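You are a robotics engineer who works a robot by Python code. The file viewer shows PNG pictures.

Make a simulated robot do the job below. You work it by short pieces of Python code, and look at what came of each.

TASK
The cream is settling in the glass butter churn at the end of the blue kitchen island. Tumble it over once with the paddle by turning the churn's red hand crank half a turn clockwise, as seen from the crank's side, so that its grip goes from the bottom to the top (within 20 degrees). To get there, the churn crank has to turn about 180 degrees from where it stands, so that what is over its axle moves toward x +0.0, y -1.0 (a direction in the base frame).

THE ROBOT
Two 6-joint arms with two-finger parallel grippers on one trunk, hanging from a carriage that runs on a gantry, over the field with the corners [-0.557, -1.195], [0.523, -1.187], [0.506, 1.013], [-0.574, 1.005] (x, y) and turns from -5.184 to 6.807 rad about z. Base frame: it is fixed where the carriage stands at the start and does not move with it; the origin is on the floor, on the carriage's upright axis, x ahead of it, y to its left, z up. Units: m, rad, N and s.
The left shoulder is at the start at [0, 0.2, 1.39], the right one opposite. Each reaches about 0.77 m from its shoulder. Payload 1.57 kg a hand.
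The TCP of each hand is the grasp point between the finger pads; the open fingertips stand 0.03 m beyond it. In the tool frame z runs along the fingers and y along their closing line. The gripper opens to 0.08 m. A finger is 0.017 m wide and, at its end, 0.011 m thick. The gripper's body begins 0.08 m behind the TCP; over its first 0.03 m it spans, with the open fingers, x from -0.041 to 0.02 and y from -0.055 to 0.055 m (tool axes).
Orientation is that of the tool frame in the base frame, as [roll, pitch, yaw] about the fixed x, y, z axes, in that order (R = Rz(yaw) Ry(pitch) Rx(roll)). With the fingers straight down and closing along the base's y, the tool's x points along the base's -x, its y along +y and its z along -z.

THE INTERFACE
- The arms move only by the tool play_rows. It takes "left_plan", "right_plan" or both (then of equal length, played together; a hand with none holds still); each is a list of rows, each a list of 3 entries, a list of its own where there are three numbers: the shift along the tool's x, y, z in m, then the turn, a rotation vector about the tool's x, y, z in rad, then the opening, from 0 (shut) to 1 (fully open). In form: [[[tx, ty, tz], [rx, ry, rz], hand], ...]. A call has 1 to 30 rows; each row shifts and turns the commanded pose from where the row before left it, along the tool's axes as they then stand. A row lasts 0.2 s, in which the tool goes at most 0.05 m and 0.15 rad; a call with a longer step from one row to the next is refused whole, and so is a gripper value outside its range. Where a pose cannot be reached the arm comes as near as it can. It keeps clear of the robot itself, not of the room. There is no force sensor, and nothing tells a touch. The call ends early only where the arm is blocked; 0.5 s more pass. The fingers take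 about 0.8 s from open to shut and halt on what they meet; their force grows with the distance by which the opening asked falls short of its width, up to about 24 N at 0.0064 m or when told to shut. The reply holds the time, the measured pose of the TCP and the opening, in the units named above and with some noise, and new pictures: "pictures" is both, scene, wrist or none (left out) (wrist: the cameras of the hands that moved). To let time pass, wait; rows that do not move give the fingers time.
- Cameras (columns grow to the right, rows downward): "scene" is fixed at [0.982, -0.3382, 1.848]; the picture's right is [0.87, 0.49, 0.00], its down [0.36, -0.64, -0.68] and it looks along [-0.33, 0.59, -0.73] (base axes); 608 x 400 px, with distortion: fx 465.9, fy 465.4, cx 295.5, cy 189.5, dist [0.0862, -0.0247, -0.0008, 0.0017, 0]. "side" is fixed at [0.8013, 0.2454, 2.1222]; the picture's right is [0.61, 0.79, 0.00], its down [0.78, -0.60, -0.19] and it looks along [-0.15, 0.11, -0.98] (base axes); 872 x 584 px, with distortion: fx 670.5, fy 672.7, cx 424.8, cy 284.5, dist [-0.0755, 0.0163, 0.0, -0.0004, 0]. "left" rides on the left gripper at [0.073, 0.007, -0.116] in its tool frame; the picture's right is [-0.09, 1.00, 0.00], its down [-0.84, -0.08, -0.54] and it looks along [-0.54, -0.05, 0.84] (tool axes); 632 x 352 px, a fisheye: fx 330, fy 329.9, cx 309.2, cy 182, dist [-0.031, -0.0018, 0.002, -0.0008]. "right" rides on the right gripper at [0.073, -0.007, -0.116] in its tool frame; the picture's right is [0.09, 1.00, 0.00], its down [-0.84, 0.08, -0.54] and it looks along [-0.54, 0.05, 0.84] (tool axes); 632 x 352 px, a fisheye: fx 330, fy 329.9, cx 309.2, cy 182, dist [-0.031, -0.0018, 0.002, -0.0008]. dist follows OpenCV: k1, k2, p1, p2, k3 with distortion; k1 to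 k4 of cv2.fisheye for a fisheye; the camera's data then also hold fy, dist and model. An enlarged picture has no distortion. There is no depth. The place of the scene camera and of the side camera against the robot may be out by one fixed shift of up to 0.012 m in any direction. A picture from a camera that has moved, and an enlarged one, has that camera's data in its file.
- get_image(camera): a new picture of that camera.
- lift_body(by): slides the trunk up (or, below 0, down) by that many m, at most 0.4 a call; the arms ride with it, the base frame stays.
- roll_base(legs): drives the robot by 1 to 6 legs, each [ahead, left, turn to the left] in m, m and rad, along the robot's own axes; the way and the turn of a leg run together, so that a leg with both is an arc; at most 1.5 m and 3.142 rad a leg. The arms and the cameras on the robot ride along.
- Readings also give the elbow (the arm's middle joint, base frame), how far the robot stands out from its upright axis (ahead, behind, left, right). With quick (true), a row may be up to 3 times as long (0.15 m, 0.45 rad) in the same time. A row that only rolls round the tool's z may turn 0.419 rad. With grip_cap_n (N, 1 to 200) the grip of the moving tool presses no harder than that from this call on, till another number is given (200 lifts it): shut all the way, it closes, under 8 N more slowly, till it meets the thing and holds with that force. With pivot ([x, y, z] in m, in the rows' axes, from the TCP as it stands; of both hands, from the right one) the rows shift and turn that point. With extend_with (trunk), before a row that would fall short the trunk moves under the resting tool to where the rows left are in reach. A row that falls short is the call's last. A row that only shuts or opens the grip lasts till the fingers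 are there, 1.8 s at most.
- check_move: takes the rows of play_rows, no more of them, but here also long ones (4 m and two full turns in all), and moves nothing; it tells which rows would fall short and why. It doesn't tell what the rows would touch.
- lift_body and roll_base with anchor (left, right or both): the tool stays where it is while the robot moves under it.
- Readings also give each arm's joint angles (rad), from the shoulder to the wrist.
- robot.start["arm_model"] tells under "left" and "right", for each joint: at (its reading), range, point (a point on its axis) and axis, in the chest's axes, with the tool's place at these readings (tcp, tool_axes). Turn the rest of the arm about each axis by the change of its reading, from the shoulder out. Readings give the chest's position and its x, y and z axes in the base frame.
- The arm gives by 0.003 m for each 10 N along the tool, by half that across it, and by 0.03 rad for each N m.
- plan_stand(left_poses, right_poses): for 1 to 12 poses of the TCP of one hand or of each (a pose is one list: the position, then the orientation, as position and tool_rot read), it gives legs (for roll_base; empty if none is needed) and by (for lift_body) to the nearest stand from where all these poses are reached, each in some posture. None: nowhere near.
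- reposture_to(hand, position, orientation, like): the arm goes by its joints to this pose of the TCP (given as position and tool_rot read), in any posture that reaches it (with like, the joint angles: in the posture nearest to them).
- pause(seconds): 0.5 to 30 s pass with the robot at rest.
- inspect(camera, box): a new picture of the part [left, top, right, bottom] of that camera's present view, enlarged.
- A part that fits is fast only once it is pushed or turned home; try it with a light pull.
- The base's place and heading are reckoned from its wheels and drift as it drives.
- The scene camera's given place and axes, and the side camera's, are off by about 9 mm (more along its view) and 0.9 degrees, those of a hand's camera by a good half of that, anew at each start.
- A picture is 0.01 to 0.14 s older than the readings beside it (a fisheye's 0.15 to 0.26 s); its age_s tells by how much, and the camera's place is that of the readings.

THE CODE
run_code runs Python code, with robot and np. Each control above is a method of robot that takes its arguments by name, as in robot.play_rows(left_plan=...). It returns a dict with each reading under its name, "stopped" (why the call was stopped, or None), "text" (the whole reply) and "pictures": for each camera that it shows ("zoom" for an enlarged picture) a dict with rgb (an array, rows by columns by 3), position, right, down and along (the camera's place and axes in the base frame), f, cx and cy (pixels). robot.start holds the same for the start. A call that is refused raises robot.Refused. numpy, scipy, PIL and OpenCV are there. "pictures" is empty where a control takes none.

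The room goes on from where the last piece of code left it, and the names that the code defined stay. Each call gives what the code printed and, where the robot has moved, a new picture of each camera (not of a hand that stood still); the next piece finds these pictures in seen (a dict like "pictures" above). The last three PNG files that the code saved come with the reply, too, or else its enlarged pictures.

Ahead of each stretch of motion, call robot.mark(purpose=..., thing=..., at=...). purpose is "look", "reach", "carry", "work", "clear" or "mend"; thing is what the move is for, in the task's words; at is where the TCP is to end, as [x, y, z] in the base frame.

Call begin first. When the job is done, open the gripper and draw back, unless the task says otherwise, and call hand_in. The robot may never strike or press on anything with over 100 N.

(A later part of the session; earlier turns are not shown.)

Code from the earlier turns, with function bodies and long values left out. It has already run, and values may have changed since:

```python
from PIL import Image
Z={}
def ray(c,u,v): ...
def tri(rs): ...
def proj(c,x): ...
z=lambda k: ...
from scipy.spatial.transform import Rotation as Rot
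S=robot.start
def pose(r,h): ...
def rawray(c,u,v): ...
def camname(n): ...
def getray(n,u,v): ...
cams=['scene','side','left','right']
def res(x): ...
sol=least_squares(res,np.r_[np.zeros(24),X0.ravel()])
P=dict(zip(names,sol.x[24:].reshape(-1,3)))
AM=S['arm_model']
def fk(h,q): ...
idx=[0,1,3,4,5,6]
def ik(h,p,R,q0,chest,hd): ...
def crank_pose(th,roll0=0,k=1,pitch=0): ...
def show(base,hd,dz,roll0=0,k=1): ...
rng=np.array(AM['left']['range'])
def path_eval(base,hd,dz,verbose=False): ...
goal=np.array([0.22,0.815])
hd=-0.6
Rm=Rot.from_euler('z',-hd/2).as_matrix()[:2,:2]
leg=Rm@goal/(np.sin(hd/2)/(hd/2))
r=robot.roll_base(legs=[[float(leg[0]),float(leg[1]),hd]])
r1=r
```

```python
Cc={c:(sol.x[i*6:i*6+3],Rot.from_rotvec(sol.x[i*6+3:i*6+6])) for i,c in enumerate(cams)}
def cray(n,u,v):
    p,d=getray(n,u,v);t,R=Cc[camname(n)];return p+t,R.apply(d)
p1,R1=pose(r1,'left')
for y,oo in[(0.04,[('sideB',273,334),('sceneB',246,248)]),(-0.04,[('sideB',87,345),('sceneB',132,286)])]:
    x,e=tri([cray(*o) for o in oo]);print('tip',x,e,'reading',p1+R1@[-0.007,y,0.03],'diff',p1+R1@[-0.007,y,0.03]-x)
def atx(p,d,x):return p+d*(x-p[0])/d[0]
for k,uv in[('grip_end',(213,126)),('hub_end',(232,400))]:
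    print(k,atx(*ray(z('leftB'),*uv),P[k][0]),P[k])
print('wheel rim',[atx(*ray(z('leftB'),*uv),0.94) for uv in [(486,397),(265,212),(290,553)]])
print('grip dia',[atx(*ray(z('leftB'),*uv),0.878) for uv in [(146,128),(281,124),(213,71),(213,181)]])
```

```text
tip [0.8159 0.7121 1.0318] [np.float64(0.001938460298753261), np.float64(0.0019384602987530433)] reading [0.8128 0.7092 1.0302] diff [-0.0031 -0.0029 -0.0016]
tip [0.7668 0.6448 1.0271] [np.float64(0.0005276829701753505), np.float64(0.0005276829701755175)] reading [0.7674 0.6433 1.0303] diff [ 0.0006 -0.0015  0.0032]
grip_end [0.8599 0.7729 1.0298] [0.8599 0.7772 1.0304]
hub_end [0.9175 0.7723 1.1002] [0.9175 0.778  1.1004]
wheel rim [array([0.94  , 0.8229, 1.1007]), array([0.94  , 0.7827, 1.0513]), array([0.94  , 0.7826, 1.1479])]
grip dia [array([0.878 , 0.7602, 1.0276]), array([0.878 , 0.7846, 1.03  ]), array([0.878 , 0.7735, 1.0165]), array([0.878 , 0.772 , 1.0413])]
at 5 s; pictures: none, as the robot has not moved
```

```python
C=np.array([0.876,0.7735,1.100])
def rows_from(p,R,poses,hands):
    rows=[]
    for (pn,Rn),h in zip(poses,hands):
        rows.append([(R.T@(pn-p)).tolist(),Rot.from_matrix(R.T@Rn).as_rotvec().tolist(),float(h)])
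        p,R=pn,Rn
    return rows
def interp(p,R,pn,Rn,ss):
    rv=Rot.from_matrix(Rn@R.T).as_rotvec()
    return [(p+(pn-p)*s,Rot.from_rotvec(rv*s).as_matrix()@R) for s in ss]
def ease(n,k=2):
    w=np.ones(n)
    for i in range(k): w[i]=w[-1-i]=(i+1)/(k+1)
    return np.cumsum(w)/w.sum()
pg,Rg=crank_pose(0);pp=pg-[0.076,0,0]
ss=ease(8,1)
poses=interp(p1,R1,pp,Rg,ss)
rows=rows_from(p1,R1,poses,1-0.3*ss)
allp=poses+[(pg,Rg)]+[crank_pose(t) for t in np.linspace(0,np.pi,13)[1:]]+[(crank_pose(np.pi)[0]-[0.09,0,0],crank_pose(np.pi)[1])]
ck=robot.check_move(left_plan=rows_from(p1,R1,allp,[0.7]*len(allp)))
print(ck['text'])
```

```text
every row is in reach
at 5 s; pictures: scene, side
```

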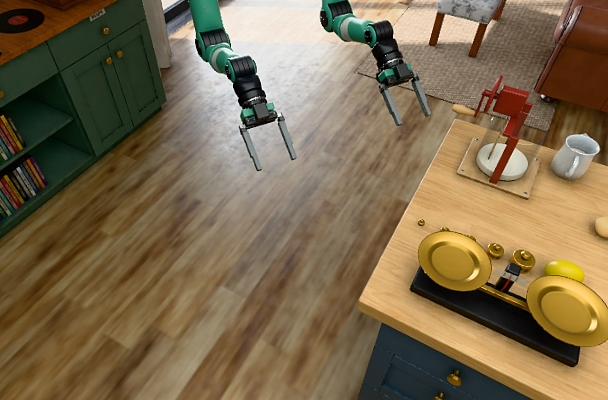

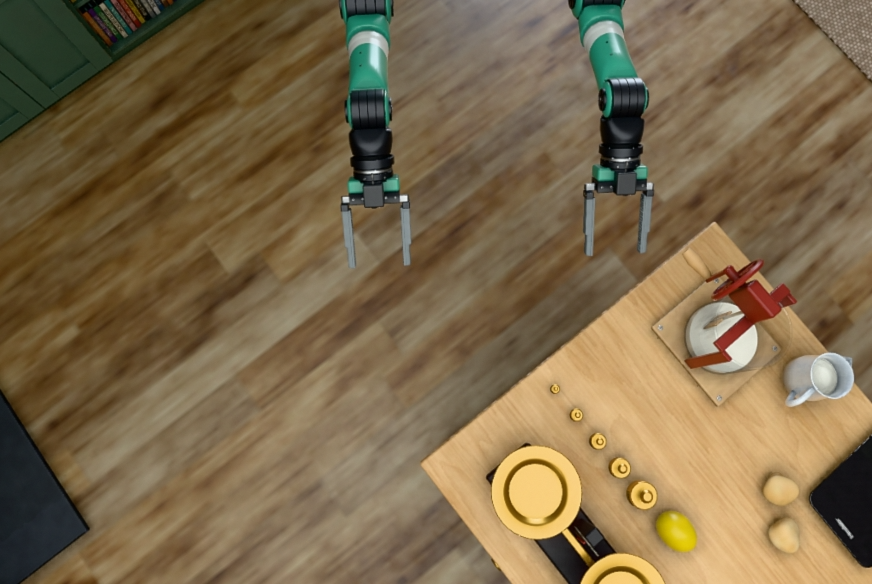

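```python
robot.mark(purpose='reach',thing="the churn crank's grip",at=pg.tolist())
r2=robot.play_rows(left_plan=rows)
print(r2['text'])
p2,R2=pose(r2,'left');print(p2,pp,Rot.from_matrix(R2@Rg.T).as_rotvec())
Z['leftC']=robot.inspect(camera='left',box=[225,40,395,230])['pictures']
Z['sideC']=robot.inspect(camera='side',box=[600,160,800,315])['pictures']
Z['sceneC']=robot.inspect(camera='scene',box=[395,55,525,140])['pictures']
print([ (n,proj(z('leftC'),x).round(0)) for n,x in [('ge',[0.859,0.7735,1.03]),('hub',[0.917,0.7735,1.1])]])
```

```text
time_s: 7.1
left_position: [0.7994, 0.7723, 1.0309]
left_tool_rot: [-0.591, 1.569, -0.589]
left_grip_width: 0.0556
left_joint angles: [-0.133, 0.199, 0.0, 1.22, -1.737, -0.749, 1.796]
left_elbow: [0.4062, 0.9237, 1.0992]
right_position: [0.5383, 0.3642, 1.0408]
right_tool_rot: [3.141, 1.006, 2.539]
right_grip_width: 0.08
right_joint angles: [0.0, 0.223, 0.0, 1.74, 0.0, -0.96, 0.0]
right_elbow: [0.1964, 0.6001, 1.1044]
left joints allow a turn about the tool's z of: [4.712, -1.222]
trunk travel left (down, up): [-0.549, 0.087]
robot x, y, heading: [0.2257, 0.824, -0.602]
stands out: [0.55, 0.094, 0.334, 0.263]
chest position: [0.2245, 0.8234, 1.3898]
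chest axes: [[0.8234, -0.5674, 0.0], [0.5674, 0.8234, 0.0], [0.0, 0.0, 1.0]]
[0.7994 0.7723 1.0309] [0.8    0.7735 1.03  ] [-0.001  -0.0015  0.002 ]
[('ge', array([324., 296.])), ('hub', array([345., 456.]))]
at 7 s; pictures: scene, left, side, 022_zoom.png, 023_zoom.png, 024_zoom.png
```

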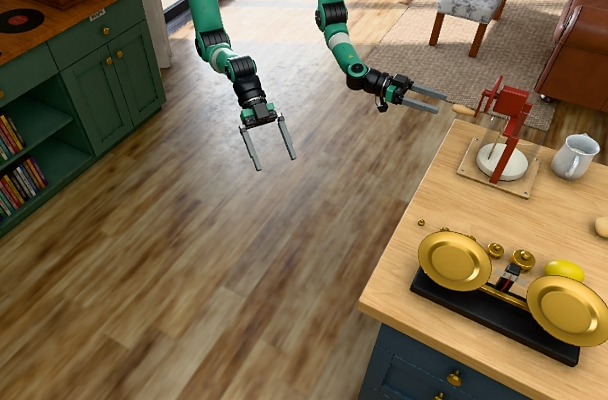

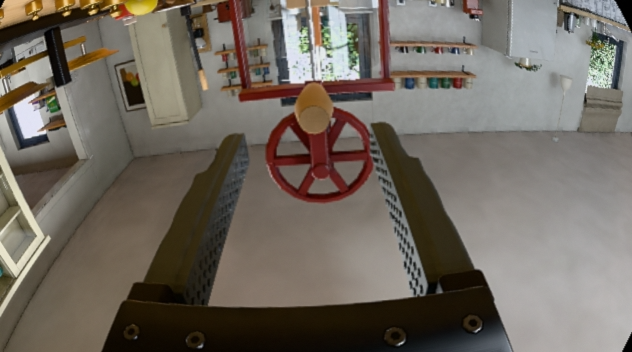

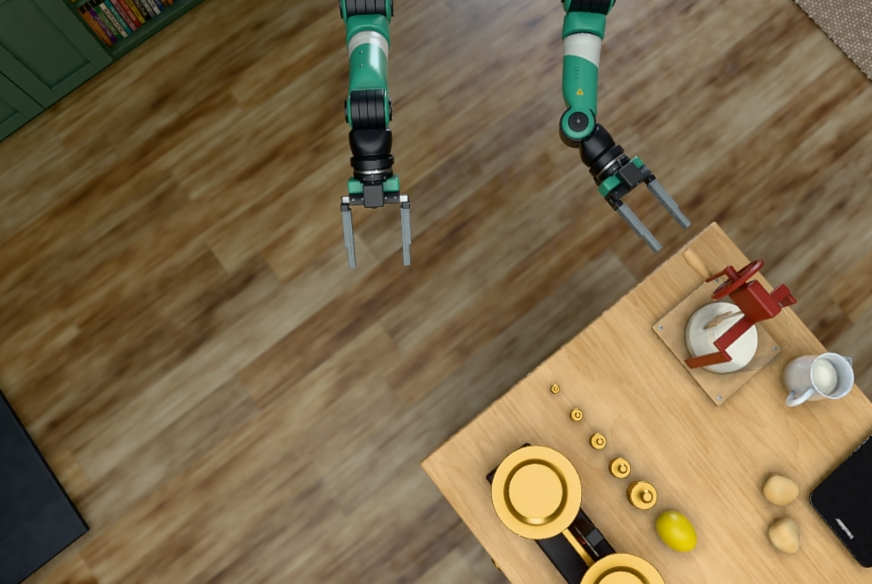

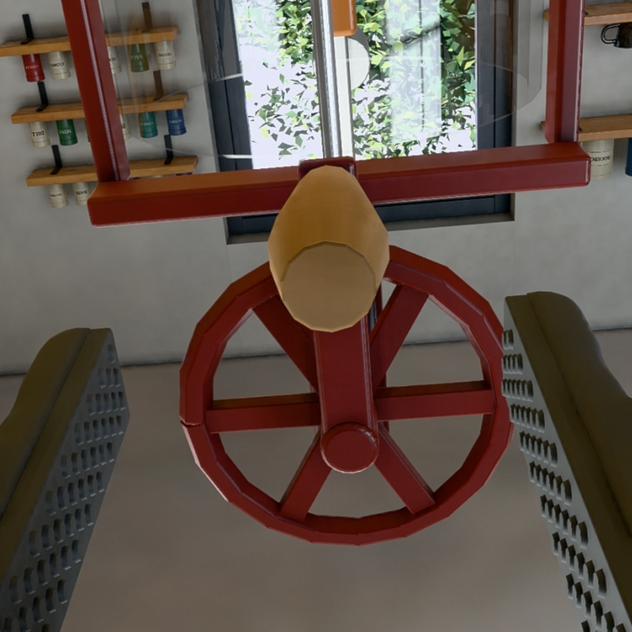

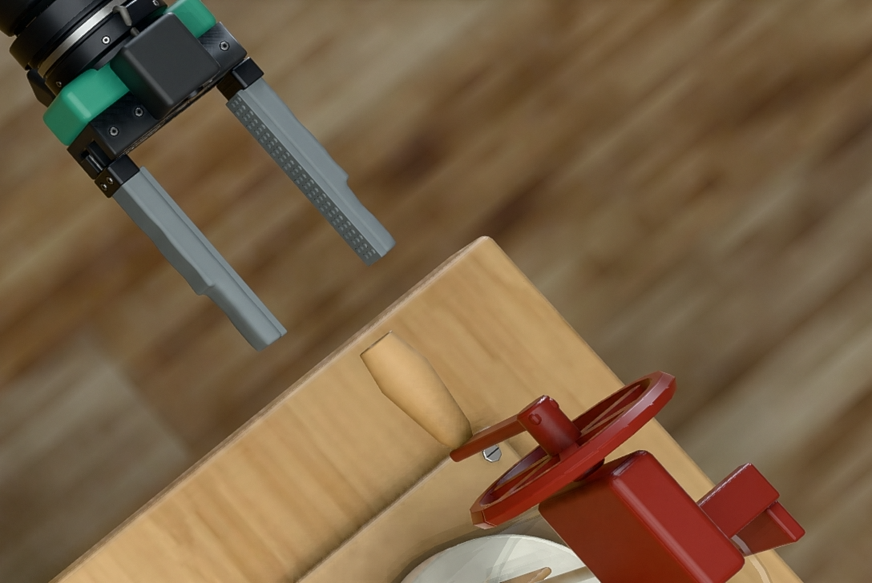

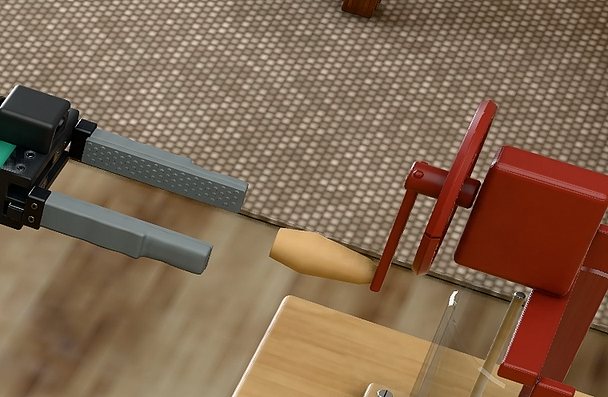

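```python
tips=[]
for y,oo in[(0.028,[('sideC',381,259),('sceneC',248,184)]),(-0.028,[('sideC',287,332),('sceneC',213,246)])]:
    x,e=tri([cray(*o) for o in oo]);print('tip',x,np.round(e,4),'reading',p2+R2@[-0.007,y,0.03],'diff',p2+R2@[-0.007,y,0.03]-x)
print('grip end fixed',tri([cray('sideC',376,343),cray('sceneC',274,243)]))
for k,a,b in[('grip_end',(213,126),(328,287)),('hub_end',(232,400),(349,449))]:
    print(k,tri([ray(z('leftB'),*a),ray(z('leftC'),*b)]),atx(*ray(z('leftC'),*b),P[k][0]-0.001))
c=z('leftC')
for y in(-0.0278,0.0278):
    print([proj(c,p2+R2@[x,y,0.03]).round(0) for x in(-0.0085,-0.007,0.007,0.0085)])
```

```text
tip [0.8319 0.7977 1.0483] [0.0008 0.0008] reading [0.8293 0.8004 1.0379] diff [-0.0025  0.0026 -0.0104]
tip [0.8309 0.7461 1.0368] [0.0002 0.0002] reading [0.8294 0.7444 1.038 ] diff [-0.0015 -0.0017  0.0012]
grip end fixed (array([0.8598, 0.7786, 1.0287]), [np.float64(0.00011351183449474191), np.float64(0.00011351183449494819)])
grip_end (array([0.8624, 0.7736, 1.0297]), [np.float64(0.0007094147909366582), np.float64(0.0007094147909369498)]) [0.8589 0.7744 1.0283]
hub_end (array([0.9225, 0.7735, 1.1013]), [np.float64(0.001221122441387344), np.float64(0.001221122441387391)]) [0.9165 0.7748 1.0977]
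[array([157., 433.]), array([156., 425.]), array([140., 348.]), array([138., 340.])]
[array([493., 406.]), array([493., 398.]), array([494., 318.]), array([494., 309.])]
at 7 s; pictures: none, as the robot has not moved
```

```python
Z['sideD']=robot.inspect(camera='side',box=[635,200,725,285])['pictures']
Z['sceneD']=robot.inspect(camera='scene',box=[420,80,490,126])['pictures']
from PIL import ImageDraw
def cproj(n,x):
    t,R=Cc[camname(n)];c=dict(z(n));c['position']=c['position']+t
    for a in['right','down','along']:c[a]=R.apply(c[a])
    return proj(c,x)
for n in['sideD','sceneD']:
    im=Image.fromarray(z(n)['rgb']);k=2 if n=='sceneD' else 1.5
    im=im.resize((int(im.width*k),int(im.height*k)),Image.LANCZOS);d=ImageDraw.Draw(im)
    for s in(-1,1):
        q=[tuple(cproj(n,p2+R2@[x,s*0.0278,zz])*k) for x,zz in[(-0.0085,-0.02),(-0.0085,0.03),(0.0085,0.03),(0.0085,-0.02)]]
        d.line(q,fill=(255,0,255))
    d.line([tuple(cproj(n,[x,0.7735,1.03])*k) for x in(0.859,0.917)],fill=(0,0,255))
    im.save(n+'.png')
```

```text
at 7 s; pictures: sideD.png, sceneD.png
```

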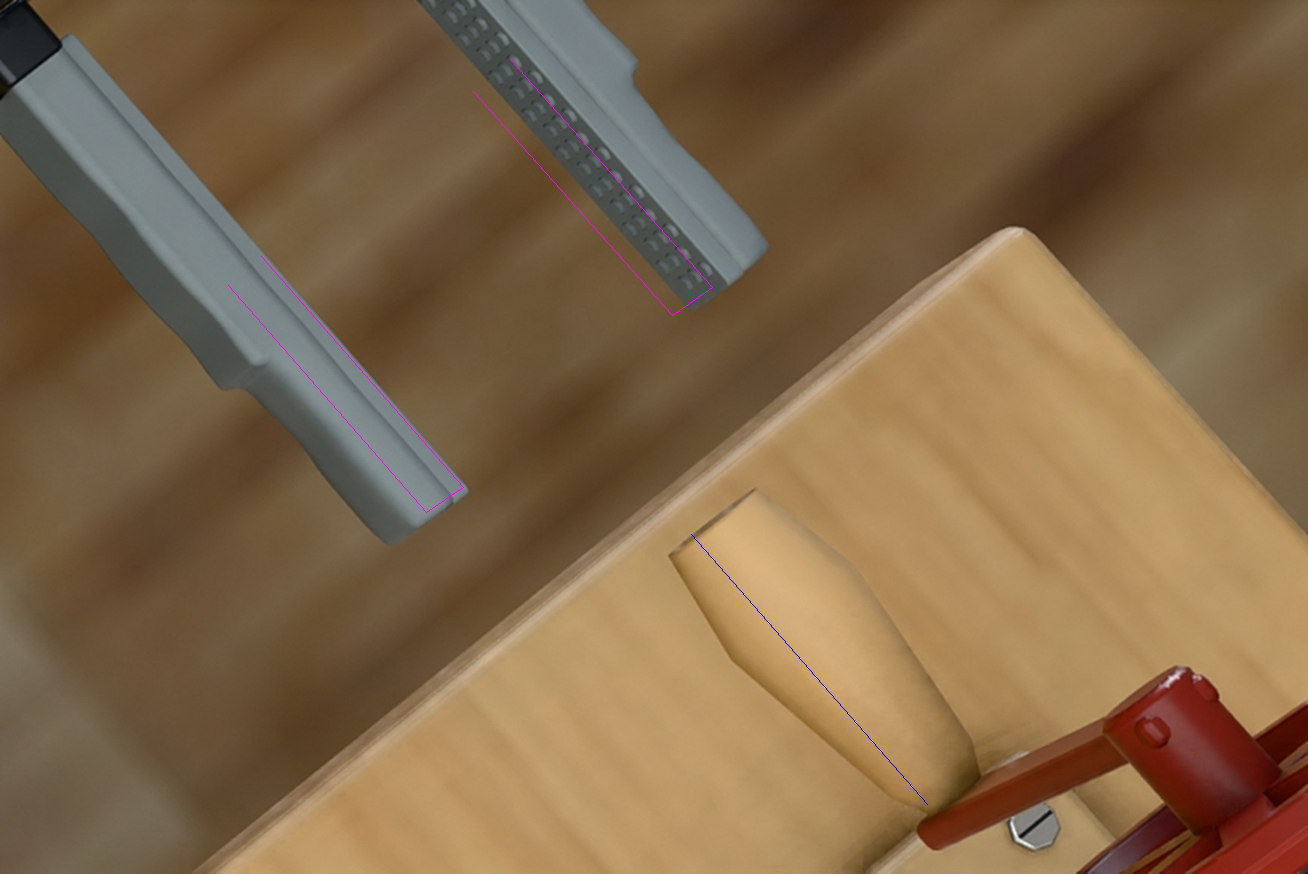

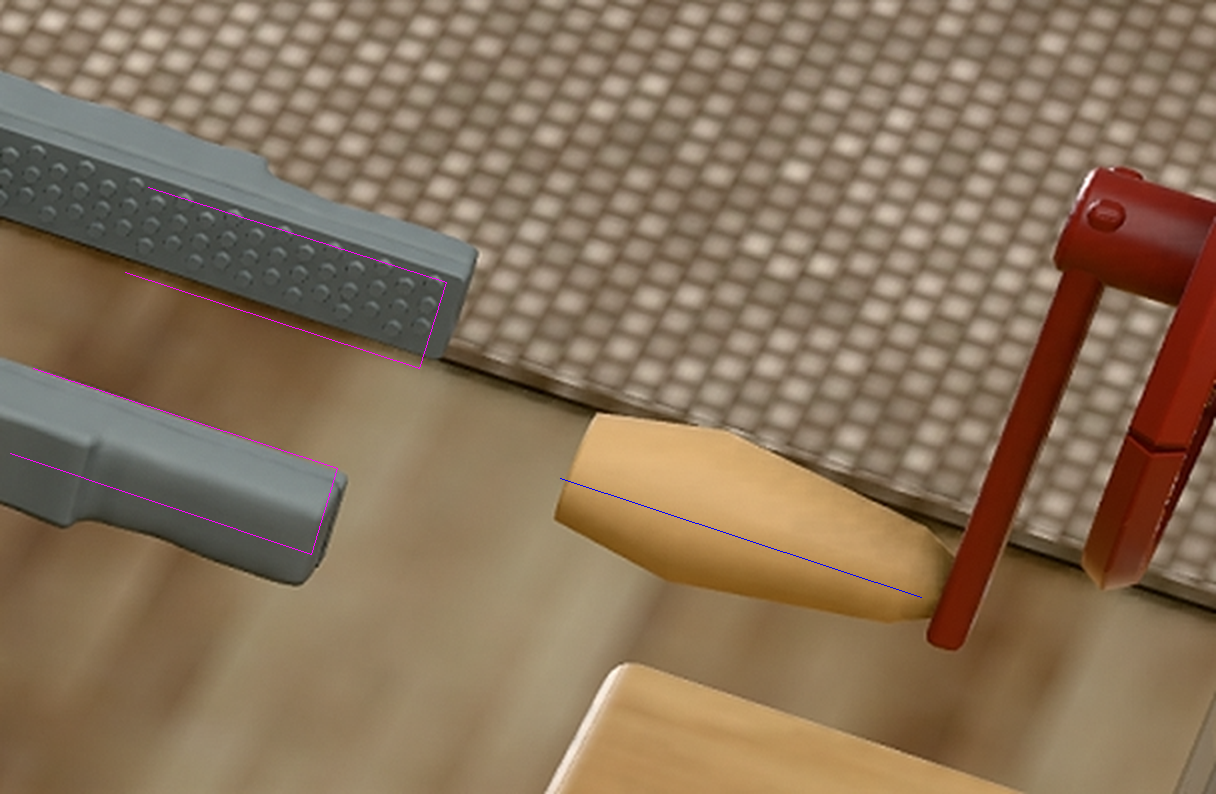

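```python
C=np.array([0.876,0.7755,1.100]);pg,Rg=crank_pose(0)
ss=np.array([0.2,0.5,0.78,0.94,1.0])
rows=rows_from(p2,Rg,interp(p2,Rg,pg,Rg,ss),[0.7,0.66,0.6,0.55,0.5])
rows.append([[0,0,0],[0,0,0],0.0])
robot.mark(purpose='reach',thing="the churn crank's grip",at=pg.tolist())
r3=robot.play_rows(left_plan=rows,grip_cap_n=18)
print(r3['text'])
p3,R3=pose(r3,'left');print(p3,pg,Rot.from_matrix(R3@Rg.T).as_rotvec())
Z['leftE']=robot.inspect(camera='left',box=[205,60,415,300])['pictures']
Z['sideE']=robot.inspect(camera='side',box=[640,200,800,315])['pictures']
Z['sceneE']=robot.inspect(camera='scene',box=[420,65,535,140])['pictures']
```

```text
time_s: 9.4
left_position: [0.8759, 0.7767, 1.028]
left_tool_rot: [-0.024, 1.568, -0.023]
left_grip_width: 0.0249
left_joint angles: [0.012, 0.463, 0.0, 0.787, -2.012, -0.665, 2.11]
left_elbow: [0.474, 0.8946, 1.1319]
right_position: [0.5383, 0.3642, 1.0408]
right_tool_rot: [3.141, 1.006, 2.539]
right_grip_width: 0.08
right_joint angles: [0.0, 0.223, 0.0, 1.74, 0.0, -0.96, 0.0]
right_elbow: [0.1964, 0.6001, 1.1044]
left joints allow a turn about the tool's z of: [5.061, -0.873]
trunk travel left (down, up): [-0.549, 0.087]
robot x, y, heading: [0.2257, 0.824, -0.602]
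stands out: [0.601, 0.094, 0.368, 0.263]
chest position: [0.2245, 0.8234, 1.3898]
chest axes: [[0.8234, -0.5674, 0.0], [0.5674, 0.8234, 0.0], [0.0, 0.0, 1.0]]
[0.8759 0.7767 1.028 ] [0.876  0.7755 1.03  ] [-0.0001 -0.0028  0.001 ]
at 9 s; pictures: scene, left, side, 029_zoom.png, 030_zoom.png, 031_zoom.png
```

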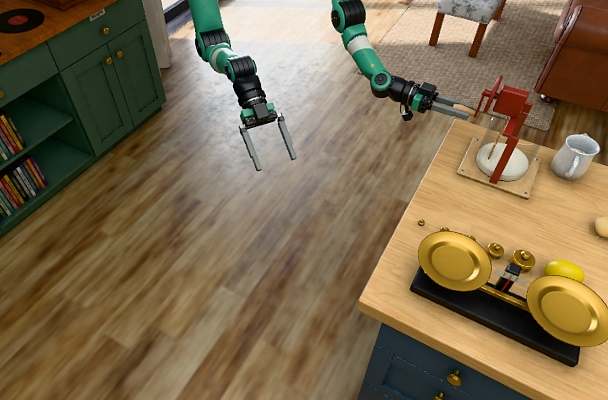

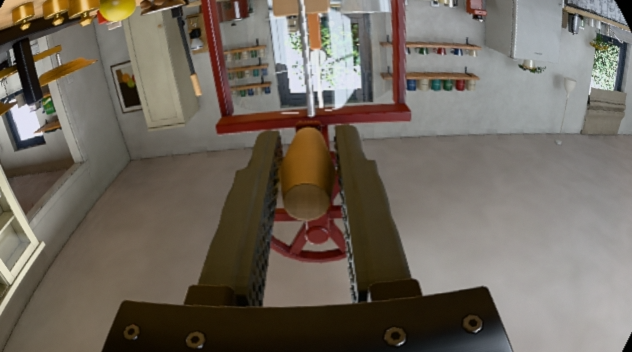

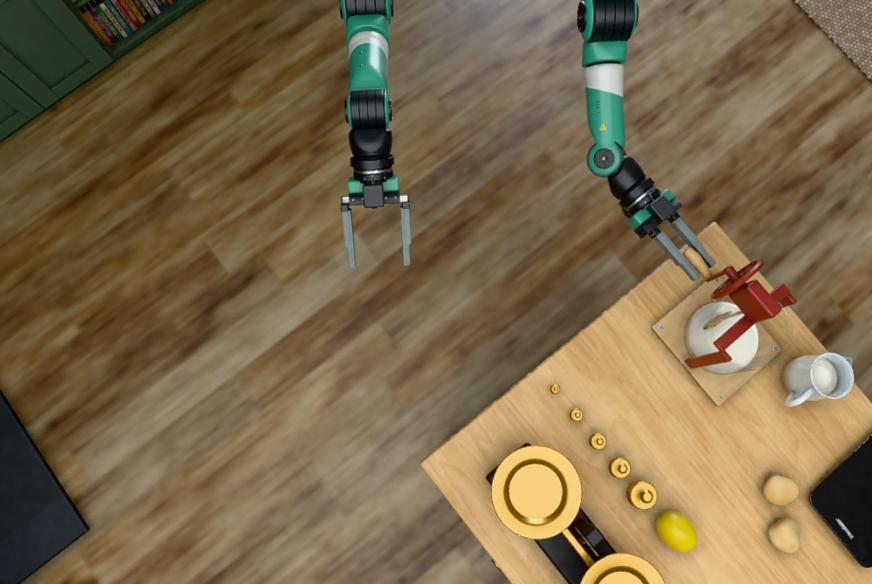

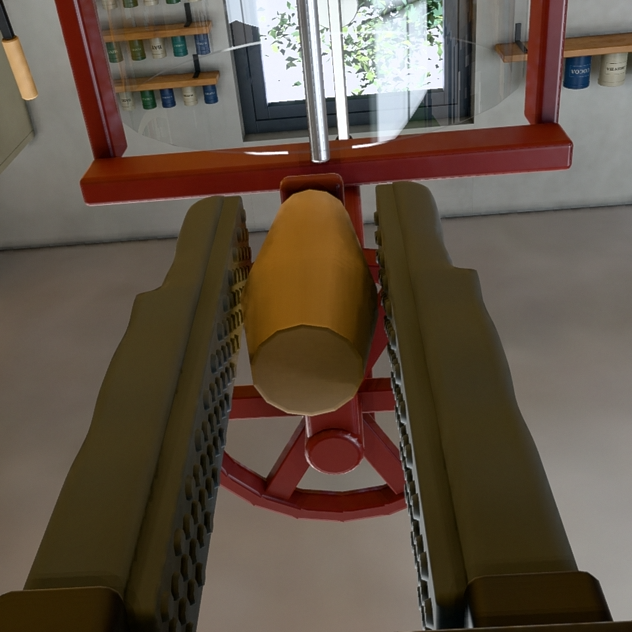

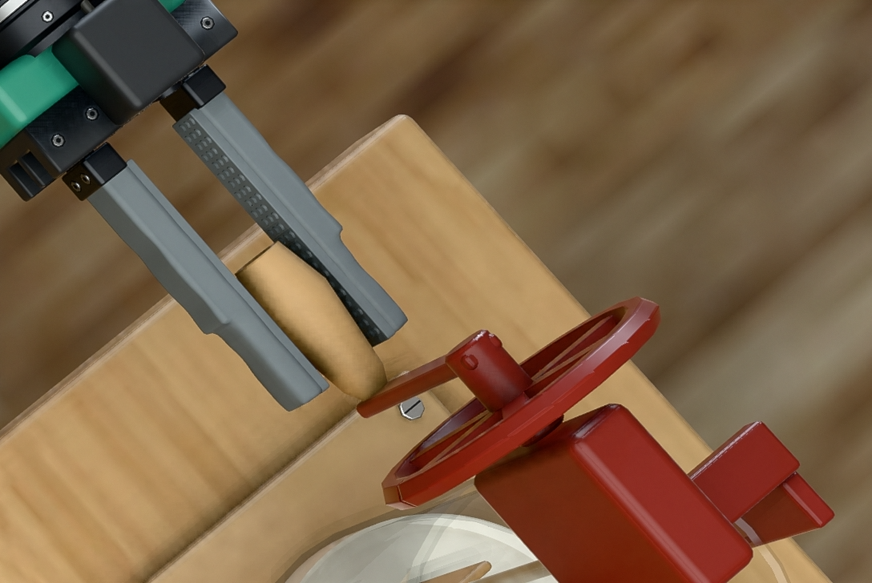

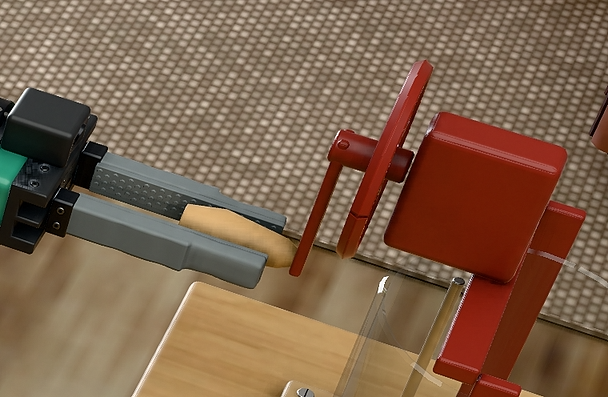

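```python
ss=ease(26,2);d=np.diff(np.r_[0,ss])*np.pi;print(d.max())
rows=[[[0,0,0],[0,0,float(a)],0.0] for a in d]
robot.mark(purpose='work',thing="the churn's red hand crank",at=[0.876,0.7755,1.17])
r4=robot.play_rows(left_plan=rows,pivot=[-0.071,-0.0005,0])
print(r4['text'])
p4,R4=pose(r4,'left');print(p4,Rot.from_matrix(R4@crank_pose(np.pi)[1].T).as_rotvec())
Z['leftF']=robot.inspect(camera='left',box=[205,60,415,300])['pictures']
Z['sideF']=robot.inspect(camera='side',box=[670,180,830,315])['pictures']
Z['sceneF']=robot.inspect(camera='scene',box=[425,40,555,140])['pictures']
```

```text
0.13089969389957495
time_s: 15.0
left_position: [0.876, 0.776, 1.1717]
left_tool_rot: [-1.428, -1.565, -1.712]
left_grip_width: 0.0248
left_joint angles: [0.009, 0.389, 0.0, 1.531, -1.103, -0.681, -2.152]
left_elbow: [0.4596, 0.9064, 1.1219]
right_position: [0.5378, 0.3643, 1.0397]
right_tool_rot: [3.141, 1.006, 2.539]
right_grip_width: 0.08
right_joint angles: [0.0, 0.223, 0.0, 1.742, 0.0, -0.96, 0.0]
right_elbow: [0.1964, 0.6001, 1.1044]
left joints allow a turn about the tool's z of: [0.873, -5.061]
trunk travel left (down, up): [-0.549, 0.087]
robot x, y, heading: [0.2257, 0.824, -0.602]
stands out: [0.601, 0.094, 0.368, 0.263]
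chest position: [0.2245, 0.8236, 1.3898]
chest axes: [[0.8235, -0.5674, -0.0002], [0.5674, 0.8235, 0.0002], [0.0, -0.0003, 1.0]]
[0.876  0.776  1.1717] [ 0.0057 -0.0008  0.0016]
at 15 s; pictures: scene, left, side, 034_zoom.png, 035_zoom.png, 036_zoom.png
```

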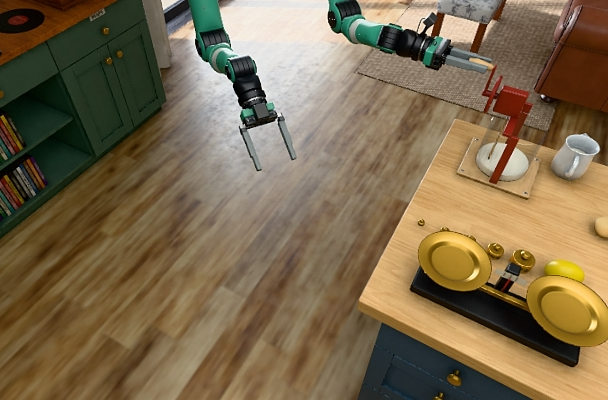

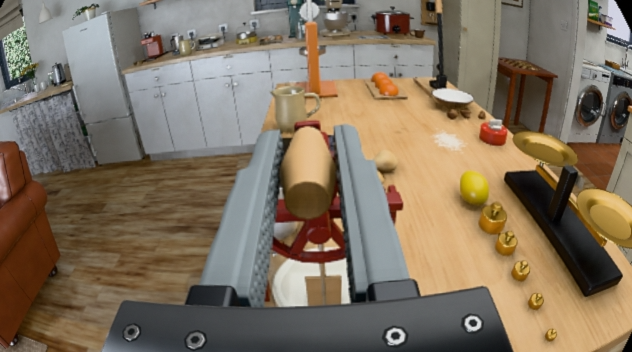

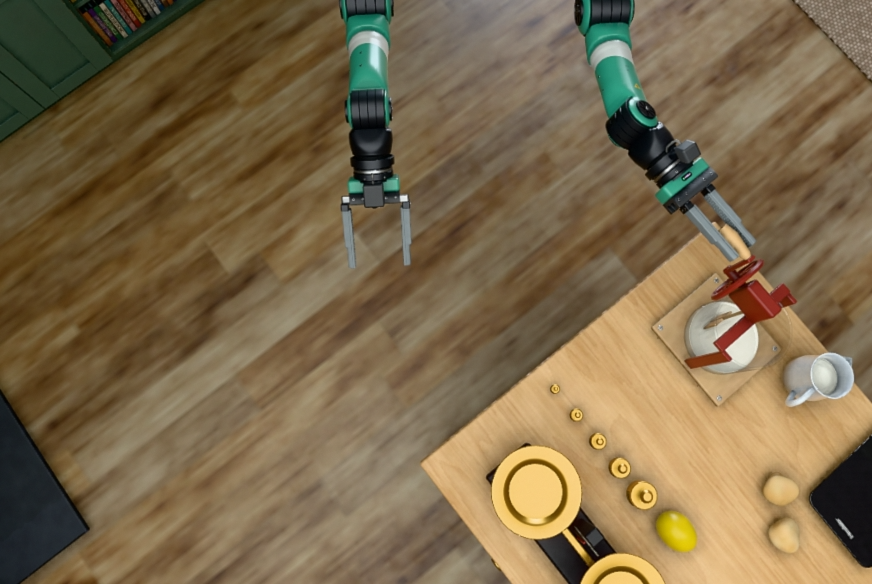

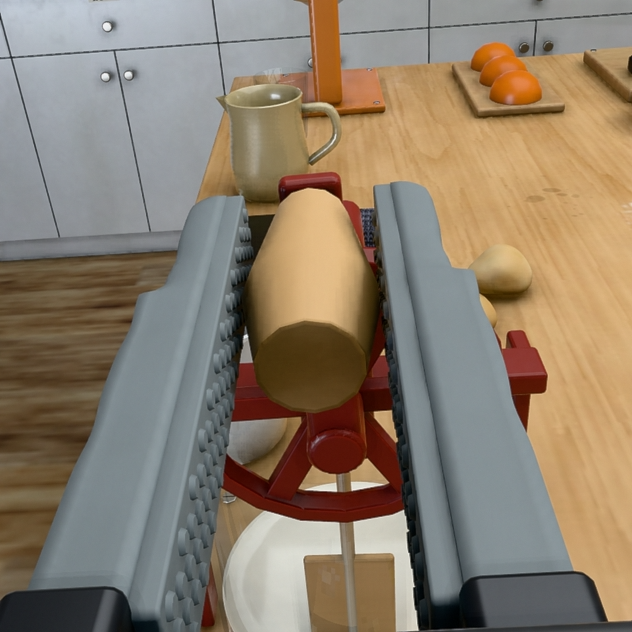

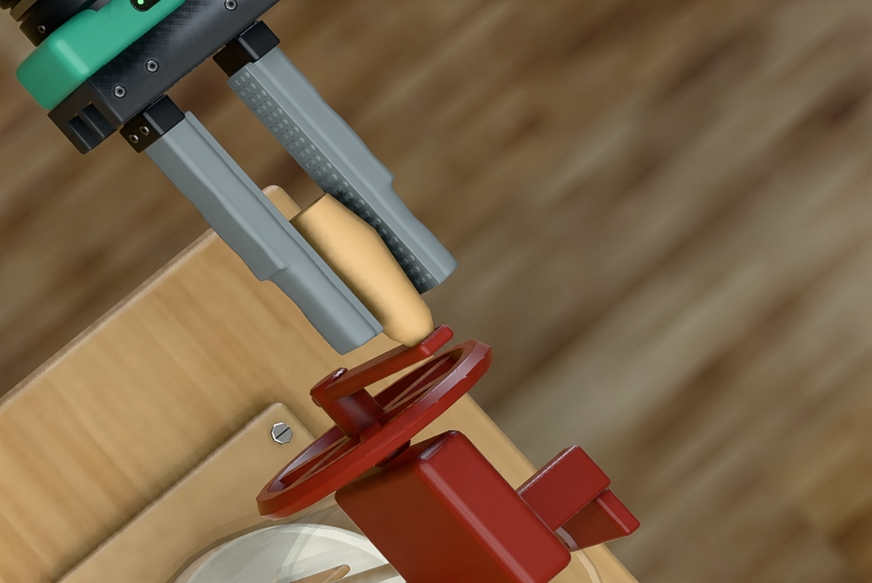

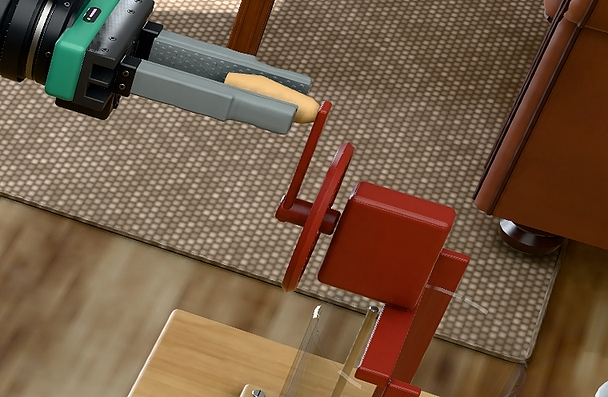

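```python
rows=[[[0,0,0],[0,0,0],0.65]]+[[[0,0,-a],[0,0,0],h] for a,h in[(0.015,0.8),(0.03,0.95),(0.035,1),(0.027,1),(0.013,1)]]
ck=robot.check_move(left_plan=rows);print(ck['text'])
if 'every row is in reach' in ck['text']:
    robot.mark(purpose='clear',thing="the churn crank's grip",at=[0.756,0.776,1.171])
    r5=robot.play_rows(left_plan=rows)
    print(r5['text'])
    Z['leftG']=robot.inspect(camera='left',box=[235,40,395,220])['pictures']
    Z['sideG']=robot.inspect(camera='side',box=[640,190,870,415])['pictures']
    Z['sceneG']=robot.inspect(camera='scene',box=[425,40,605,205])['pictures']
```

```text
every row is in reach
time_s: 17.2
left_position: [0.7554, 0.7762, 1.169]
left_tool_rot: [0.212, -1.567, 2.928]
left_grip_width: 0.08
left_joint angles: [-0.229, 0.098, 0.0, 1.95, -1.178, -0.927, -2.178]
left_elbow: [0.3822, 0.9413, 1.0897]
right_position: [0.5379, 0.3639, 1.0399]
right_tool_rot: [3.141, 1.006, 2.539]
right_grip_width: 0.08
right_joint angles: [0.0, 0.223, 0.0, 1.74, 0.0, -0.96, 0.0]
right_elbow: [0.1964, 0.6001, 1.1044]
left joints allow a turn about the tool's z of: [0.698, -5.061]
trunk travel left (down, up): [-0.549, 0.087]
robot x, y, heading: [0.2257, 0.824, -0.602]
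stands out: [0.55, 0.094, 0.321, 0.263]
chest position: [0.2245, 0.8234, 1.3898]
chest axes: [[0.8234, -0.5674, 0.0], [0.5674, 0.8234, 0.0], [0.0, 0.0, 1.0]]
at 17 s; pictures: scene, left, side, 040_zoom.png, 041_zoom.png, 042_zoom.png
```

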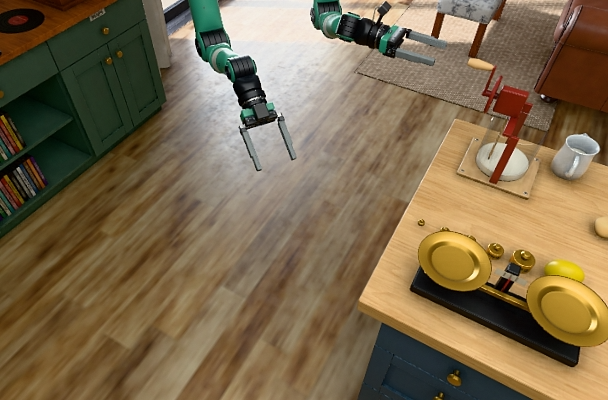

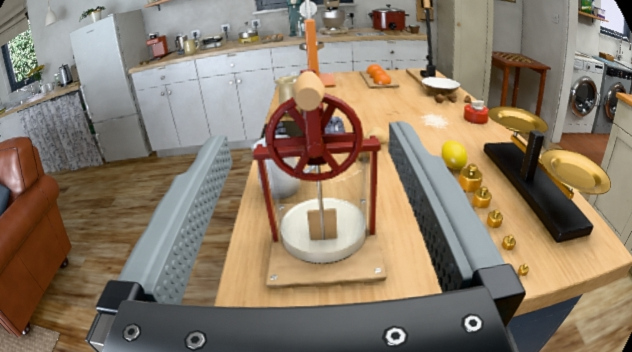

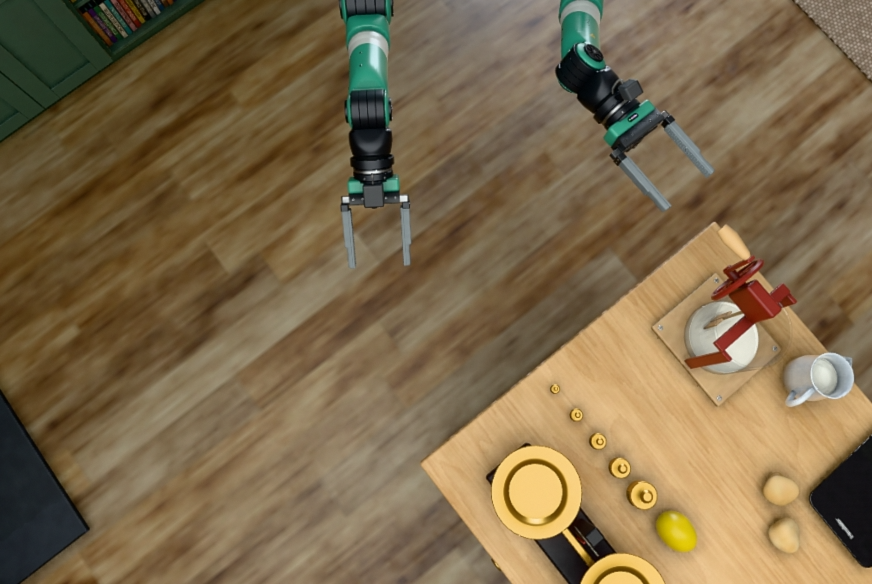

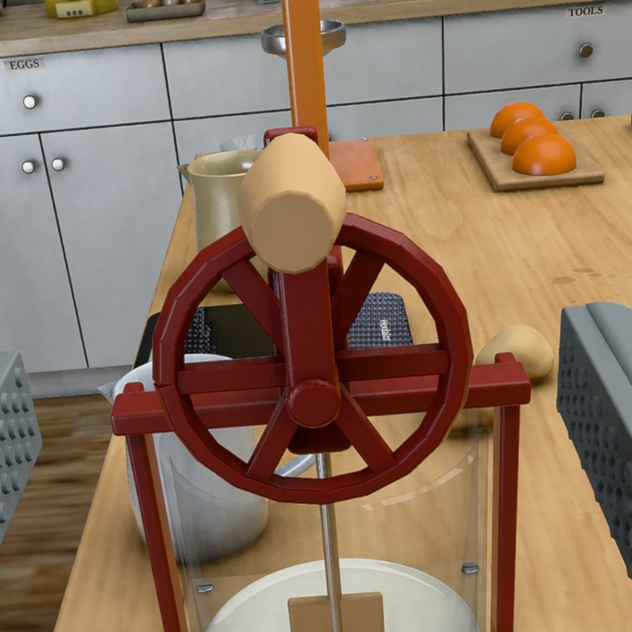

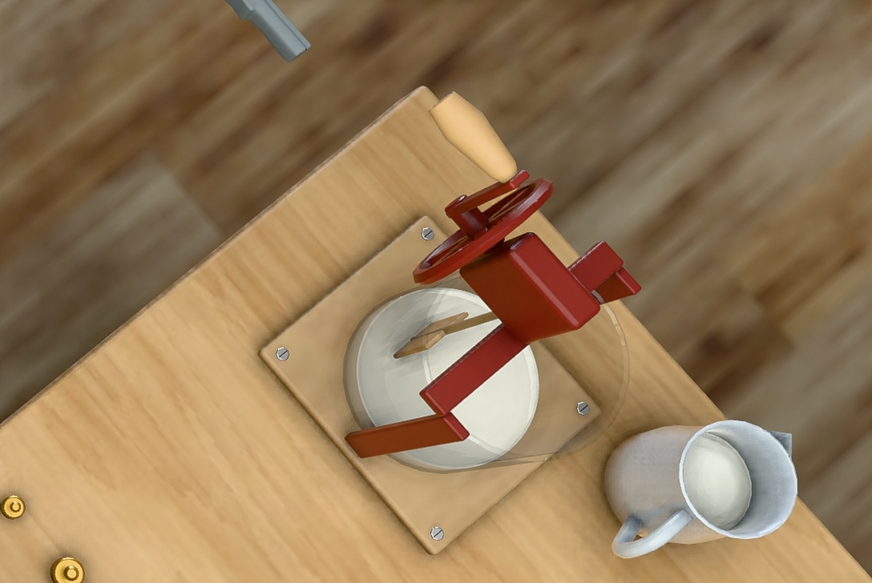

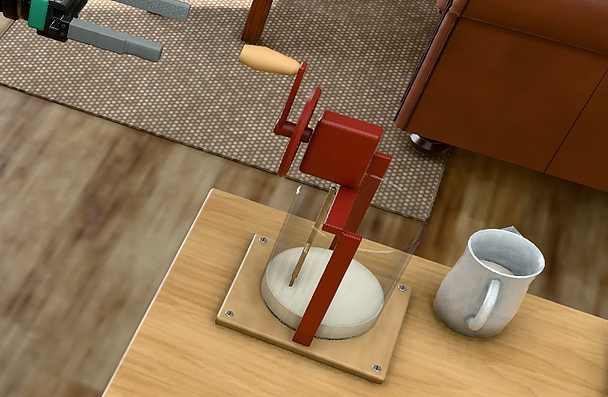

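```python
g=atx(*ray(z('leftG'),291,232),0.859);h=atx(*ray(z('leftG'),314,403),0.917)
print(g,h,'deg off top',np.degrees(np.arctan2(g[1]-h[1],g[2]-h[2])))
g2,_=tri([cray('sideG',442,101),cray('sceneG',241,53)]);d=g2-P['hub_end'];print(g2,np.degrees(np.arctan2(d[1],d[2])))
import time;time.sleep(2)
Z['leftH']=robot.inspect(camera='left',box=[235,40,395,220])['pictures']
```

```text
[0.859  0.7754 1.1715] [0.917  0.7754 1.1015] deg off top -0.0024482686614337177
[0.8597 0.7783 1.1696] 0.26096128061655893
at 17 s; pictures: 044_zoom.png
```

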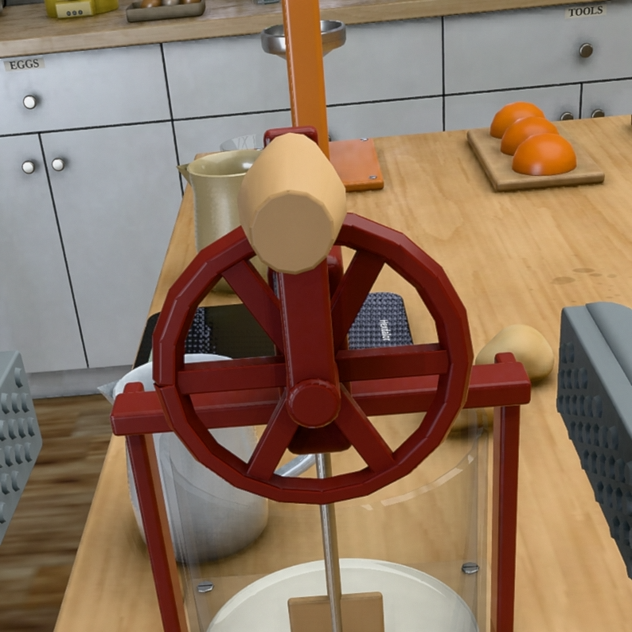

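Request:
hand_in()

```text
Handed in.
```

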